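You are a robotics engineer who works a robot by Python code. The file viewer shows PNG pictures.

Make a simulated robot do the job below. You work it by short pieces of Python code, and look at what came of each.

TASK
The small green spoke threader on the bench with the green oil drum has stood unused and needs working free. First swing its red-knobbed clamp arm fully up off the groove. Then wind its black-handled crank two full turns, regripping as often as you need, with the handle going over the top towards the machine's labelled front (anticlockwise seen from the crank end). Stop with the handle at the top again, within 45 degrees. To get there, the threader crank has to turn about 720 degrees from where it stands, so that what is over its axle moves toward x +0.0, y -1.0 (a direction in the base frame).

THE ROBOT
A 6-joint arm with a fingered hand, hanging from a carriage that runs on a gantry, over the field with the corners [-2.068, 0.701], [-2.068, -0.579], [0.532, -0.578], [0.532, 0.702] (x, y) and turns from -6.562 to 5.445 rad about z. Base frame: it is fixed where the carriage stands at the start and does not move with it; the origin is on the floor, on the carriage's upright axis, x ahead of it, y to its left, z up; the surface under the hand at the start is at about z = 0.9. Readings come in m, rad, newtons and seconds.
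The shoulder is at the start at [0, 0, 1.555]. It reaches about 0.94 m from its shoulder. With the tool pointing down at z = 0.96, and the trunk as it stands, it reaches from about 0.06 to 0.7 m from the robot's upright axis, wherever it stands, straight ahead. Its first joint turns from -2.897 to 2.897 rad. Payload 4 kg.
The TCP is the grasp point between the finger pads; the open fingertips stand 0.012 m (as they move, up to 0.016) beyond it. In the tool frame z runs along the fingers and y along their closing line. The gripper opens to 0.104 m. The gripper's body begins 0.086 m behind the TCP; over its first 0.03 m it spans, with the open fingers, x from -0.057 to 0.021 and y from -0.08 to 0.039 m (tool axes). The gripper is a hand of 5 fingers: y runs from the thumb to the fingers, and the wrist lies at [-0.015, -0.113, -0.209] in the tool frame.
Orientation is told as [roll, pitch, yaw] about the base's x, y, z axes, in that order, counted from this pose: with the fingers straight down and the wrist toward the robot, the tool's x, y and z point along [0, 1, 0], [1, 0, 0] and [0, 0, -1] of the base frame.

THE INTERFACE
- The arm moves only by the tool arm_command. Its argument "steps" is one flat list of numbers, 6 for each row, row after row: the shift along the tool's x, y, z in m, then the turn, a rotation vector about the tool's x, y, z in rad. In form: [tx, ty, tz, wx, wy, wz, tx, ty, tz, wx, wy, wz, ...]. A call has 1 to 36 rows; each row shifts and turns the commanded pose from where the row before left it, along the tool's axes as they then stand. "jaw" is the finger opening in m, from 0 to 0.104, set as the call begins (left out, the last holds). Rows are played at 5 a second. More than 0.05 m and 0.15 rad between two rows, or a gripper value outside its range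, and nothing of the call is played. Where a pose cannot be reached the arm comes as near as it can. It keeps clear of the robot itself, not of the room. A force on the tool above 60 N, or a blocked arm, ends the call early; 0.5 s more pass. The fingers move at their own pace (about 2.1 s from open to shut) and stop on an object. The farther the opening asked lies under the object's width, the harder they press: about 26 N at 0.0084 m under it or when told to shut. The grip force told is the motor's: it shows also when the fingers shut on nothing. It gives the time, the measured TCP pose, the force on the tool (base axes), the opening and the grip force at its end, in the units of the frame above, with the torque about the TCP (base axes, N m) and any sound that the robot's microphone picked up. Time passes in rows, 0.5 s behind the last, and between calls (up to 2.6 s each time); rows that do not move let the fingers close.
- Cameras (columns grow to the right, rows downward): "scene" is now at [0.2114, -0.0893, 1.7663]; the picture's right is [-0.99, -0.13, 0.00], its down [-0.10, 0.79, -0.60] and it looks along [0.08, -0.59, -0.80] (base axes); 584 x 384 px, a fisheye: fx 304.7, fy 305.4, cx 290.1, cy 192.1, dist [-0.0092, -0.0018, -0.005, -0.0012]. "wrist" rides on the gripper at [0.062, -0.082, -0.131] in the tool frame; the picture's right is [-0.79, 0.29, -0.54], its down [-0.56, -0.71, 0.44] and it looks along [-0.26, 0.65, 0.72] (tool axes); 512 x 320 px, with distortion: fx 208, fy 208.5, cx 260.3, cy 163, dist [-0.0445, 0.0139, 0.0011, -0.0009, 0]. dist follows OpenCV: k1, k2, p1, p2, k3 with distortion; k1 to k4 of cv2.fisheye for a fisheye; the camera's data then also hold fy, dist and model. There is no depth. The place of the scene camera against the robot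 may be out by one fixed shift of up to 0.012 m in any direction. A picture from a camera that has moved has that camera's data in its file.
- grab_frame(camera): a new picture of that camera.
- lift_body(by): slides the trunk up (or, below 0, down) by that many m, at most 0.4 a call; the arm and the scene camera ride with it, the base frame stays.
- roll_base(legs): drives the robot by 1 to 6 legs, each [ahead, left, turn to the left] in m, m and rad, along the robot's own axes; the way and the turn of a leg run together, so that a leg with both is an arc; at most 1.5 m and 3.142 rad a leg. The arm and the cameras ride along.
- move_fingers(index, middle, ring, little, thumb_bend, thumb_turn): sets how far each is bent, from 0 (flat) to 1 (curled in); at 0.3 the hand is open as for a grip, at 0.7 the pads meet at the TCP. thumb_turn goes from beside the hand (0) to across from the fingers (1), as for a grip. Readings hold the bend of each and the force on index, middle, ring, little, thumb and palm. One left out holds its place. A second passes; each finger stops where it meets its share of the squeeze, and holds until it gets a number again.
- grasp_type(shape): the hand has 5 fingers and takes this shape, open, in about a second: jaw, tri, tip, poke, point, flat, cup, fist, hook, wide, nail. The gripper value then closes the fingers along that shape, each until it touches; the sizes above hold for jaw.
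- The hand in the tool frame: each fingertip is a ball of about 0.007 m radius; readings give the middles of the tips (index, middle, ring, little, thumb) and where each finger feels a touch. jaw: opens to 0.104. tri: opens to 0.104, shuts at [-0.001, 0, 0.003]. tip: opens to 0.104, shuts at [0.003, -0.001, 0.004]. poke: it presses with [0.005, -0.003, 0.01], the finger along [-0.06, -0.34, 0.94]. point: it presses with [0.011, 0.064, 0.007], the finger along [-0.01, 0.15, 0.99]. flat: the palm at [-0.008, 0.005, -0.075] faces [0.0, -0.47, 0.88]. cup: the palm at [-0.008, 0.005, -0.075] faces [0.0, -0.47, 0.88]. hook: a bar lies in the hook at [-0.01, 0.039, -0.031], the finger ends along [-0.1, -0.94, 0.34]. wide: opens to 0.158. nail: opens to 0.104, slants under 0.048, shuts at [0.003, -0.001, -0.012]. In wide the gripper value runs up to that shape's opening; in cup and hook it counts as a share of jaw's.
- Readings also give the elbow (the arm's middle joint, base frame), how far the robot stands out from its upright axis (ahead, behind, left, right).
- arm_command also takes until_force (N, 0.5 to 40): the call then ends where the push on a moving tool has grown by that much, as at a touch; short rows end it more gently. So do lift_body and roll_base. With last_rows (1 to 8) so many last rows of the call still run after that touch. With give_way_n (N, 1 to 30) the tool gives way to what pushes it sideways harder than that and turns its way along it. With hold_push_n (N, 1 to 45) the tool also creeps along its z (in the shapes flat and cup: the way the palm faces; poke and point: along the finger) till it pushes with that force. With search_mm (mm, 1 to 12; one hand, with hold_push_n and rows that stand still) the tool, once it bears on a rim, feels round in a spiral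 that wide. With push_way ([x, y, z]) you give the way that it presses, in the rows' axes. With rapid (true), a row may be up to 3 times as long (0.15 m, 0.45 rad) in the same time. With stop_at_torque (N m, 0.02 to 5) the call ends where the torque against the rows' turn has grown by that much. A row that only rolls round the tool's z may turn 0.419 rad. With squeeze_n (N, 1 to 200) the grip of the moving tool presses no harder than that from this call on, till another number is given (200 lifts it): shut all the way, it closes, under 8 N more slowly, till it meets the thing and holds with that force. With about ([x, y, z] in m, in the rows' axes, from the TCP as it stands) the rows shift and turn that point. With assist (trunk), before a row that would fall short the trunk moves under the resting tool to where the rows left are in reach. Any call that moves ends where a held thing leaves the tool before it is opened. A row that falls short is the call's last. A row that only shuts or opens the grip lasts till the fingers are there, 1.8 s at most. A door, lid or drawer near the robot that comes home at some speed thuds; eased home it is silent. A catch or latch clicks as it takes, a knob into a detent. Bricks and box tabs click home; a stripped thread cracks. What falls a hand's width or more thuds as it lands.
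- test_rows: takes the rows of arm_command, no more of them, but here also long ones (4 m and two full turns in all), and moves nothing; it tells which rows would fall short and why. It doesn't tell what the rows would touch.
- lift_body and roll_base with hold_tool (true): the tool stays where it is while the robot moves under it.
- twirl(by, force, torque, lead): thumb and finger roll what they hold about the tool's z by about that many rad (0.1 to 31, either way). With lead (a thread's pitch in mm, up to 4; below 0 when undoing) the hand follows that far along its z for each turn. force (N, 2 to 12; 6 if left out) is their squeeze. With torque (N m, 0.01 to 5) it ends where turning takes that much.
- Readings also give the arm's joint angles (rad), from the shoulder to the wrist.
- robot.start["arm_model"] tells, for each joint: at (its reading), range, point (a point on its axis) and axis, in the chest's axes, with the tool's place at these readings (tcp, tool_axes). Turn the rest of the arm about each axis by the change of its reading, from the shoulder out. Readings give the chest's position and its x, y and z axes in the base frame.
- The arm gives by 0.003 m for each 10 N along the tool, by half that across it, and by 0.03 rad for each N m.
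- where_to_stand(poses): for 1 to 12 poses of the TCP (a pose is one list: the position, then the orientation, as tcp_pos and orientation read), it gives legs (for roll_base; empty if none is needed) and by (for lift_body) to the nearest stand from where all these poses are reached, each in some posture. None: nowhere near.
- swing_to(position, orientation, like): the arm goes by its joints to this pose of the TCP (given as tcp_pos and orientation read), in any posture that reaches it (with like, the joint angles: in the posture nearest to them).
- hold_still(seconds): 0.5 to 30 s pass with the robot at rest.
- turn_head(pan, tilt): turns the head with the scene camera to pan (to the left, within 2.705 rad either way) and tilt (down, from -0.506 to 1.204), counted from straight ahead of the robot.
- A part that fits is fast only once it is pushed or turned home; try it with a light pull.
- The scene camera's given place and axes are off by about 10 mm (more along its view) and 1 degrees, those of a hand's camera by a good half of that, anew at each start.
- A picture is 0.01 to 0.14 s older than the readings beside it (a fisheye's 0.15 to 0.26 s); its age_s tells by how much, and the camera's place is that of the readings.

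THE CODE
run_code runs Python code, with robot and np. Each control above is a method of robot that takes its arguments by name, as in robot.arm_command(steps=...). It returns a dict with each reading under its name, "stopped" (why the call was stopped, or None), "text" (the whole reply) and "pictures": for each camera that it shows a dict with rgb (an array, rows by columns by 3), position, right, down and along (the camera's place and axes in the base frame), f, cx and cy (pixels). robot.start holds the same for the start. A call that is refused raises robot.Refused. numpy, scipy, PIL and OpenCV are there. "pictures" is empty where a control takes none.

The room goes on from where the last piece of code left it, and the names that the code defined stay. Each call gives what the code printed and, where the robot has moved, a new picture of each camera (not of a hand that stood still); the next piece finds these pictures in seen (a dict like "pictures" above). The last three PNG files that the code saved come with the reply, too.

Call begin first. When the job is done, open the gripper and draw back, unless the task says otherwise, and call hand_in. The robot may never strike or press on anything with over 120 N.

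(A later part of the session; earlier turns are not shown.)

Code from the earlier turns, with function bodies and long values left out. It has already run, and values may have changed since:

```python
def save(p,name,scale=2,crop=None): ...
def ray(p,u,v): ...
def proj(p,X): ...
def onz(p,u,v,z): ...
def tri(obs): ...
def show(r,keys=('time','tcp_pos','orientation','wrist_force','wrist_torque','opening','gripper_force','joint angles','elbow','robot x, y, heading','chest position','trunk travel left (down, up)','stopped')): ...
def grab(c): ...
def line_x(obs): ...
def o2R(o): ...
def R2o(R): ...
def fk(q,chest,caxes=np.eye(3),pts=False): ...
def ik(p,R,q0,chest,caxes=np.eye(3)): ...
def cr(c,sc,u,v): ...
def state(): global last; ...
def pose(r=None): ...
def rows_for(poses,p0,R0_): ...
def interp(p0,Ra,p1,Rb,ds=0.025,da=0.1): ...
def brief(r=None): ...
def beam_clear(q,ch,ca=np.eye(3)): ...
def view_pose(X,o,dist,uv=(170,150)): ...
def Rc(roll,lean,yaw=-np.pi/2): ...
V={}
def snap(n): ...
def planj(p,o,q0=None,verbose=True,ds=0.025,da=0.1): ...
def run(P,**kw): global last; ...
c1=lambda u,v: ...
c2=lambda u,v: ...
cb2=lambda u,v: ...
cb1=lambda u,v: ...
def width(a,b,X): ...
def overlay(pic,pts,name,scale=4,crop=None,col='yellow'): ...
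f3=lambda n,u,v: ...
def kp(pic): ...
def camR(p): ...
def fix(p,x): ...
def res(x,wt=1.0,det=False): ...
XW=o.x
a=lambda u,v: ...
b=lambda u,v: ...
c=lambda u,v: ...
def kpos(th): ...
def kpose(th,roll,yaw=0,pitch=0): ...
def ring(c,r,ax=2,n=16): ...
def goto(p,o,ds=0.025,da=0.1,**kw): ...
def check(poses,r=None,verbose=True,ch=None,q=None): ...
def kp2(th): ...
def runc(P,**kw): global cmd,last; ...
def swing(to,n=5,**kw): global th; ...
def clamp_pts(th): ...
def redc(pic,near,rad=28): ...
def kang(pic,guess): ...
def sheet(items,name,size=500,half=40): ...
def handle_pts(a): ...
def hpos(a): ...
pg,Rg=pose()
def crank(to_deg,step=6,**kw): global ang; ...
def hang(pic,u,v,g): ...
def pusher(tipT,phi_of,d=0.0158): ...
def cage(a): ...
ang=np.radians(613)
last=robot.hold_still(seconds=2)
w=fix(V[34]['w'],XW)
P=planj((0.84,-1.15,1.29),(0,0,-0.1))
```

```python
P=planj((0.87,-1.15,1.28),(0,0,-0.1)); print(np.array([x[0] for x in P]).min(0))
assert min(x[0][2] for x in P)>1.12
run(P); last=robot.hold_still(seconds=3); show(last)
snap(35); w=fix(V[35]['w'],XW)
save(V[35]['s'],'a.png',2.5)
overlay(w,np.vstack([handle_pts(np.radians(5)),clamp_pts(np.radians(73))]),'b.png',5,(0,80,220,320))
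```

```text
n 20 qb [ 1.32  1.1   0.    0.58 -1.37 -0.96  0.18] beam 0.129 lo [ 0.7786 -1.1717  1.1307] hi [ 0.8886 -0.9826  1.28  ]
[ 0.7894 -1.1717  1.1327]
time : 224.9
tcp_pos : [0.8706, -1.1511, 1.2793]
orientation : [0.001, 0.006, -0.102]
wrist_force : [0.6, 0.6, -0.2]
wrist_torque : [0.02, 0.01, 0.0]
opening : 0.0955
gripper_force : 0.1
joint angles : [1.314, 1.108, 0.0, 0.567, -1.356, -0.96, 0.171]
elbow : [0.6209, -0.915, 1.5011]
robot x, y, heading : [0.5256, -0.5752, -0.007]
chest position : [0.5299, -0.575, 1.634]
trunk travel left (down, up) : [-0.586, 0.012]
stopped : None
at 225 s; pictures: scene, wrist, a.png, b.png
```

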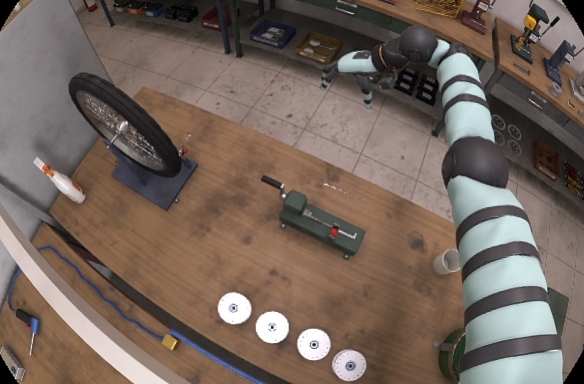

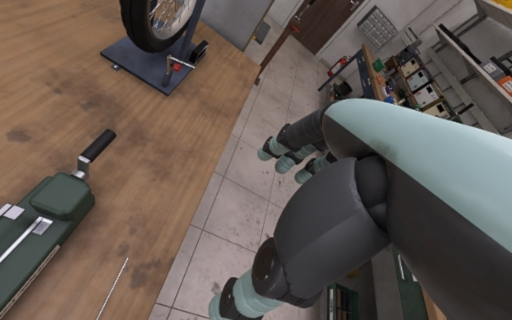

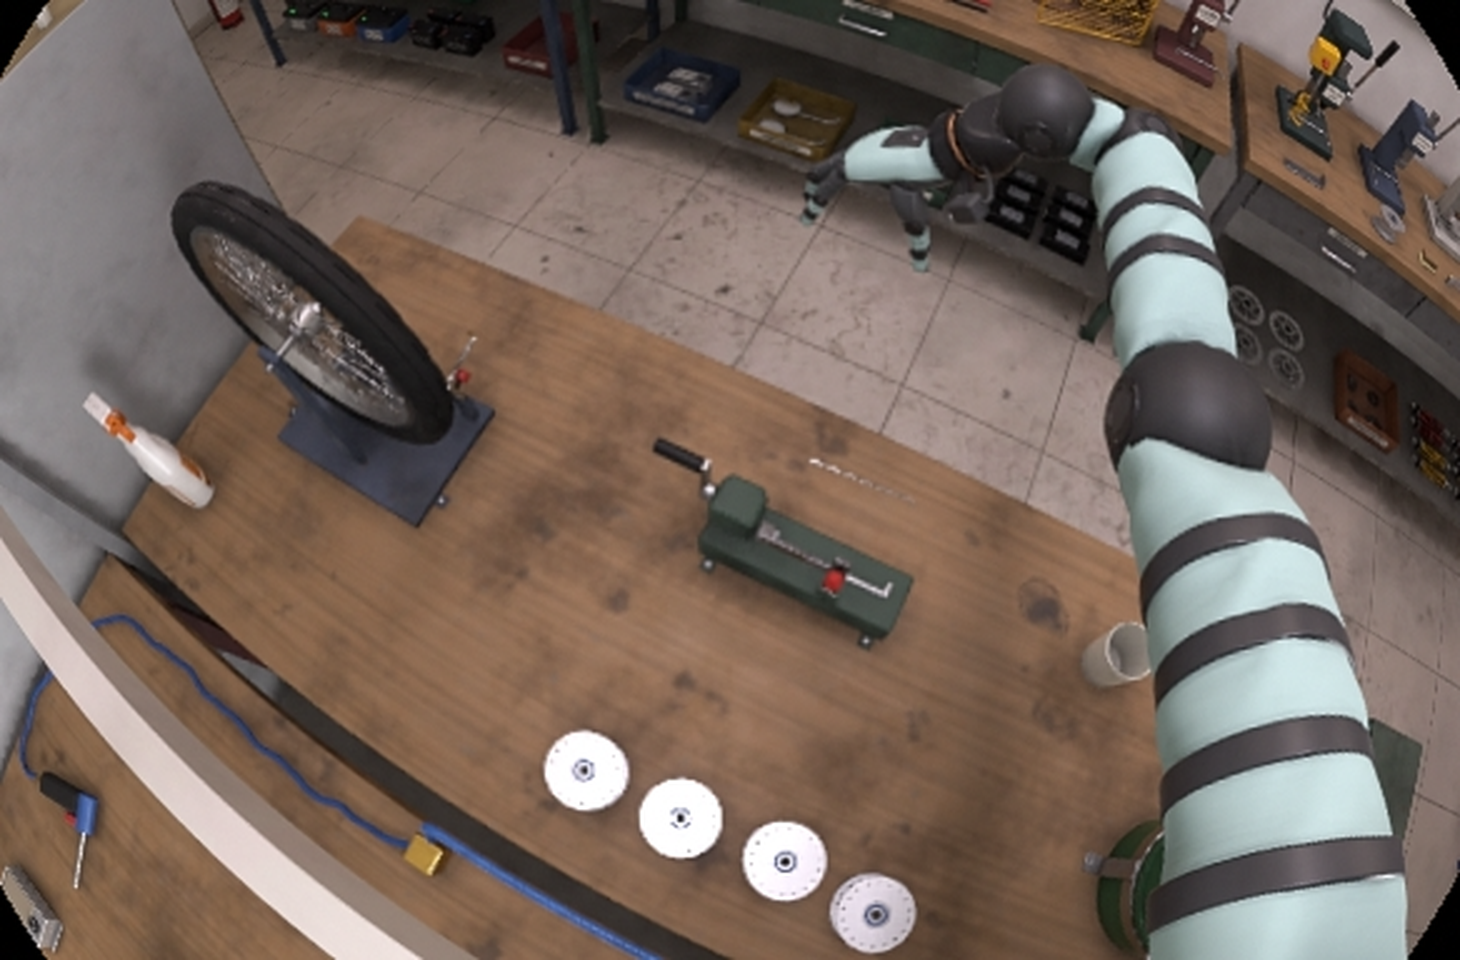

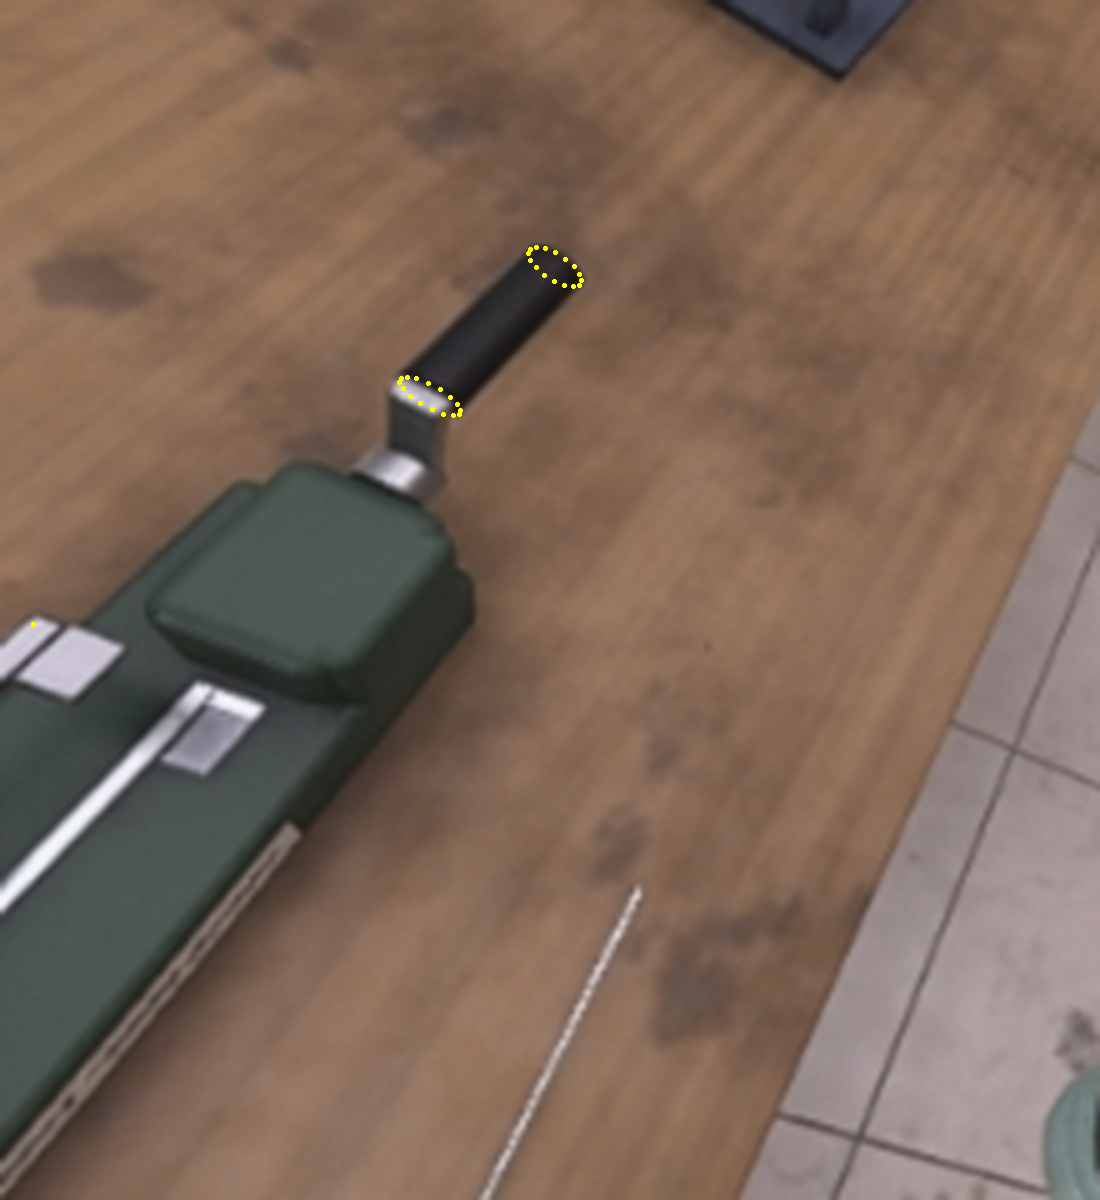

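Request:
hand_in()

```text
Handed in.
```

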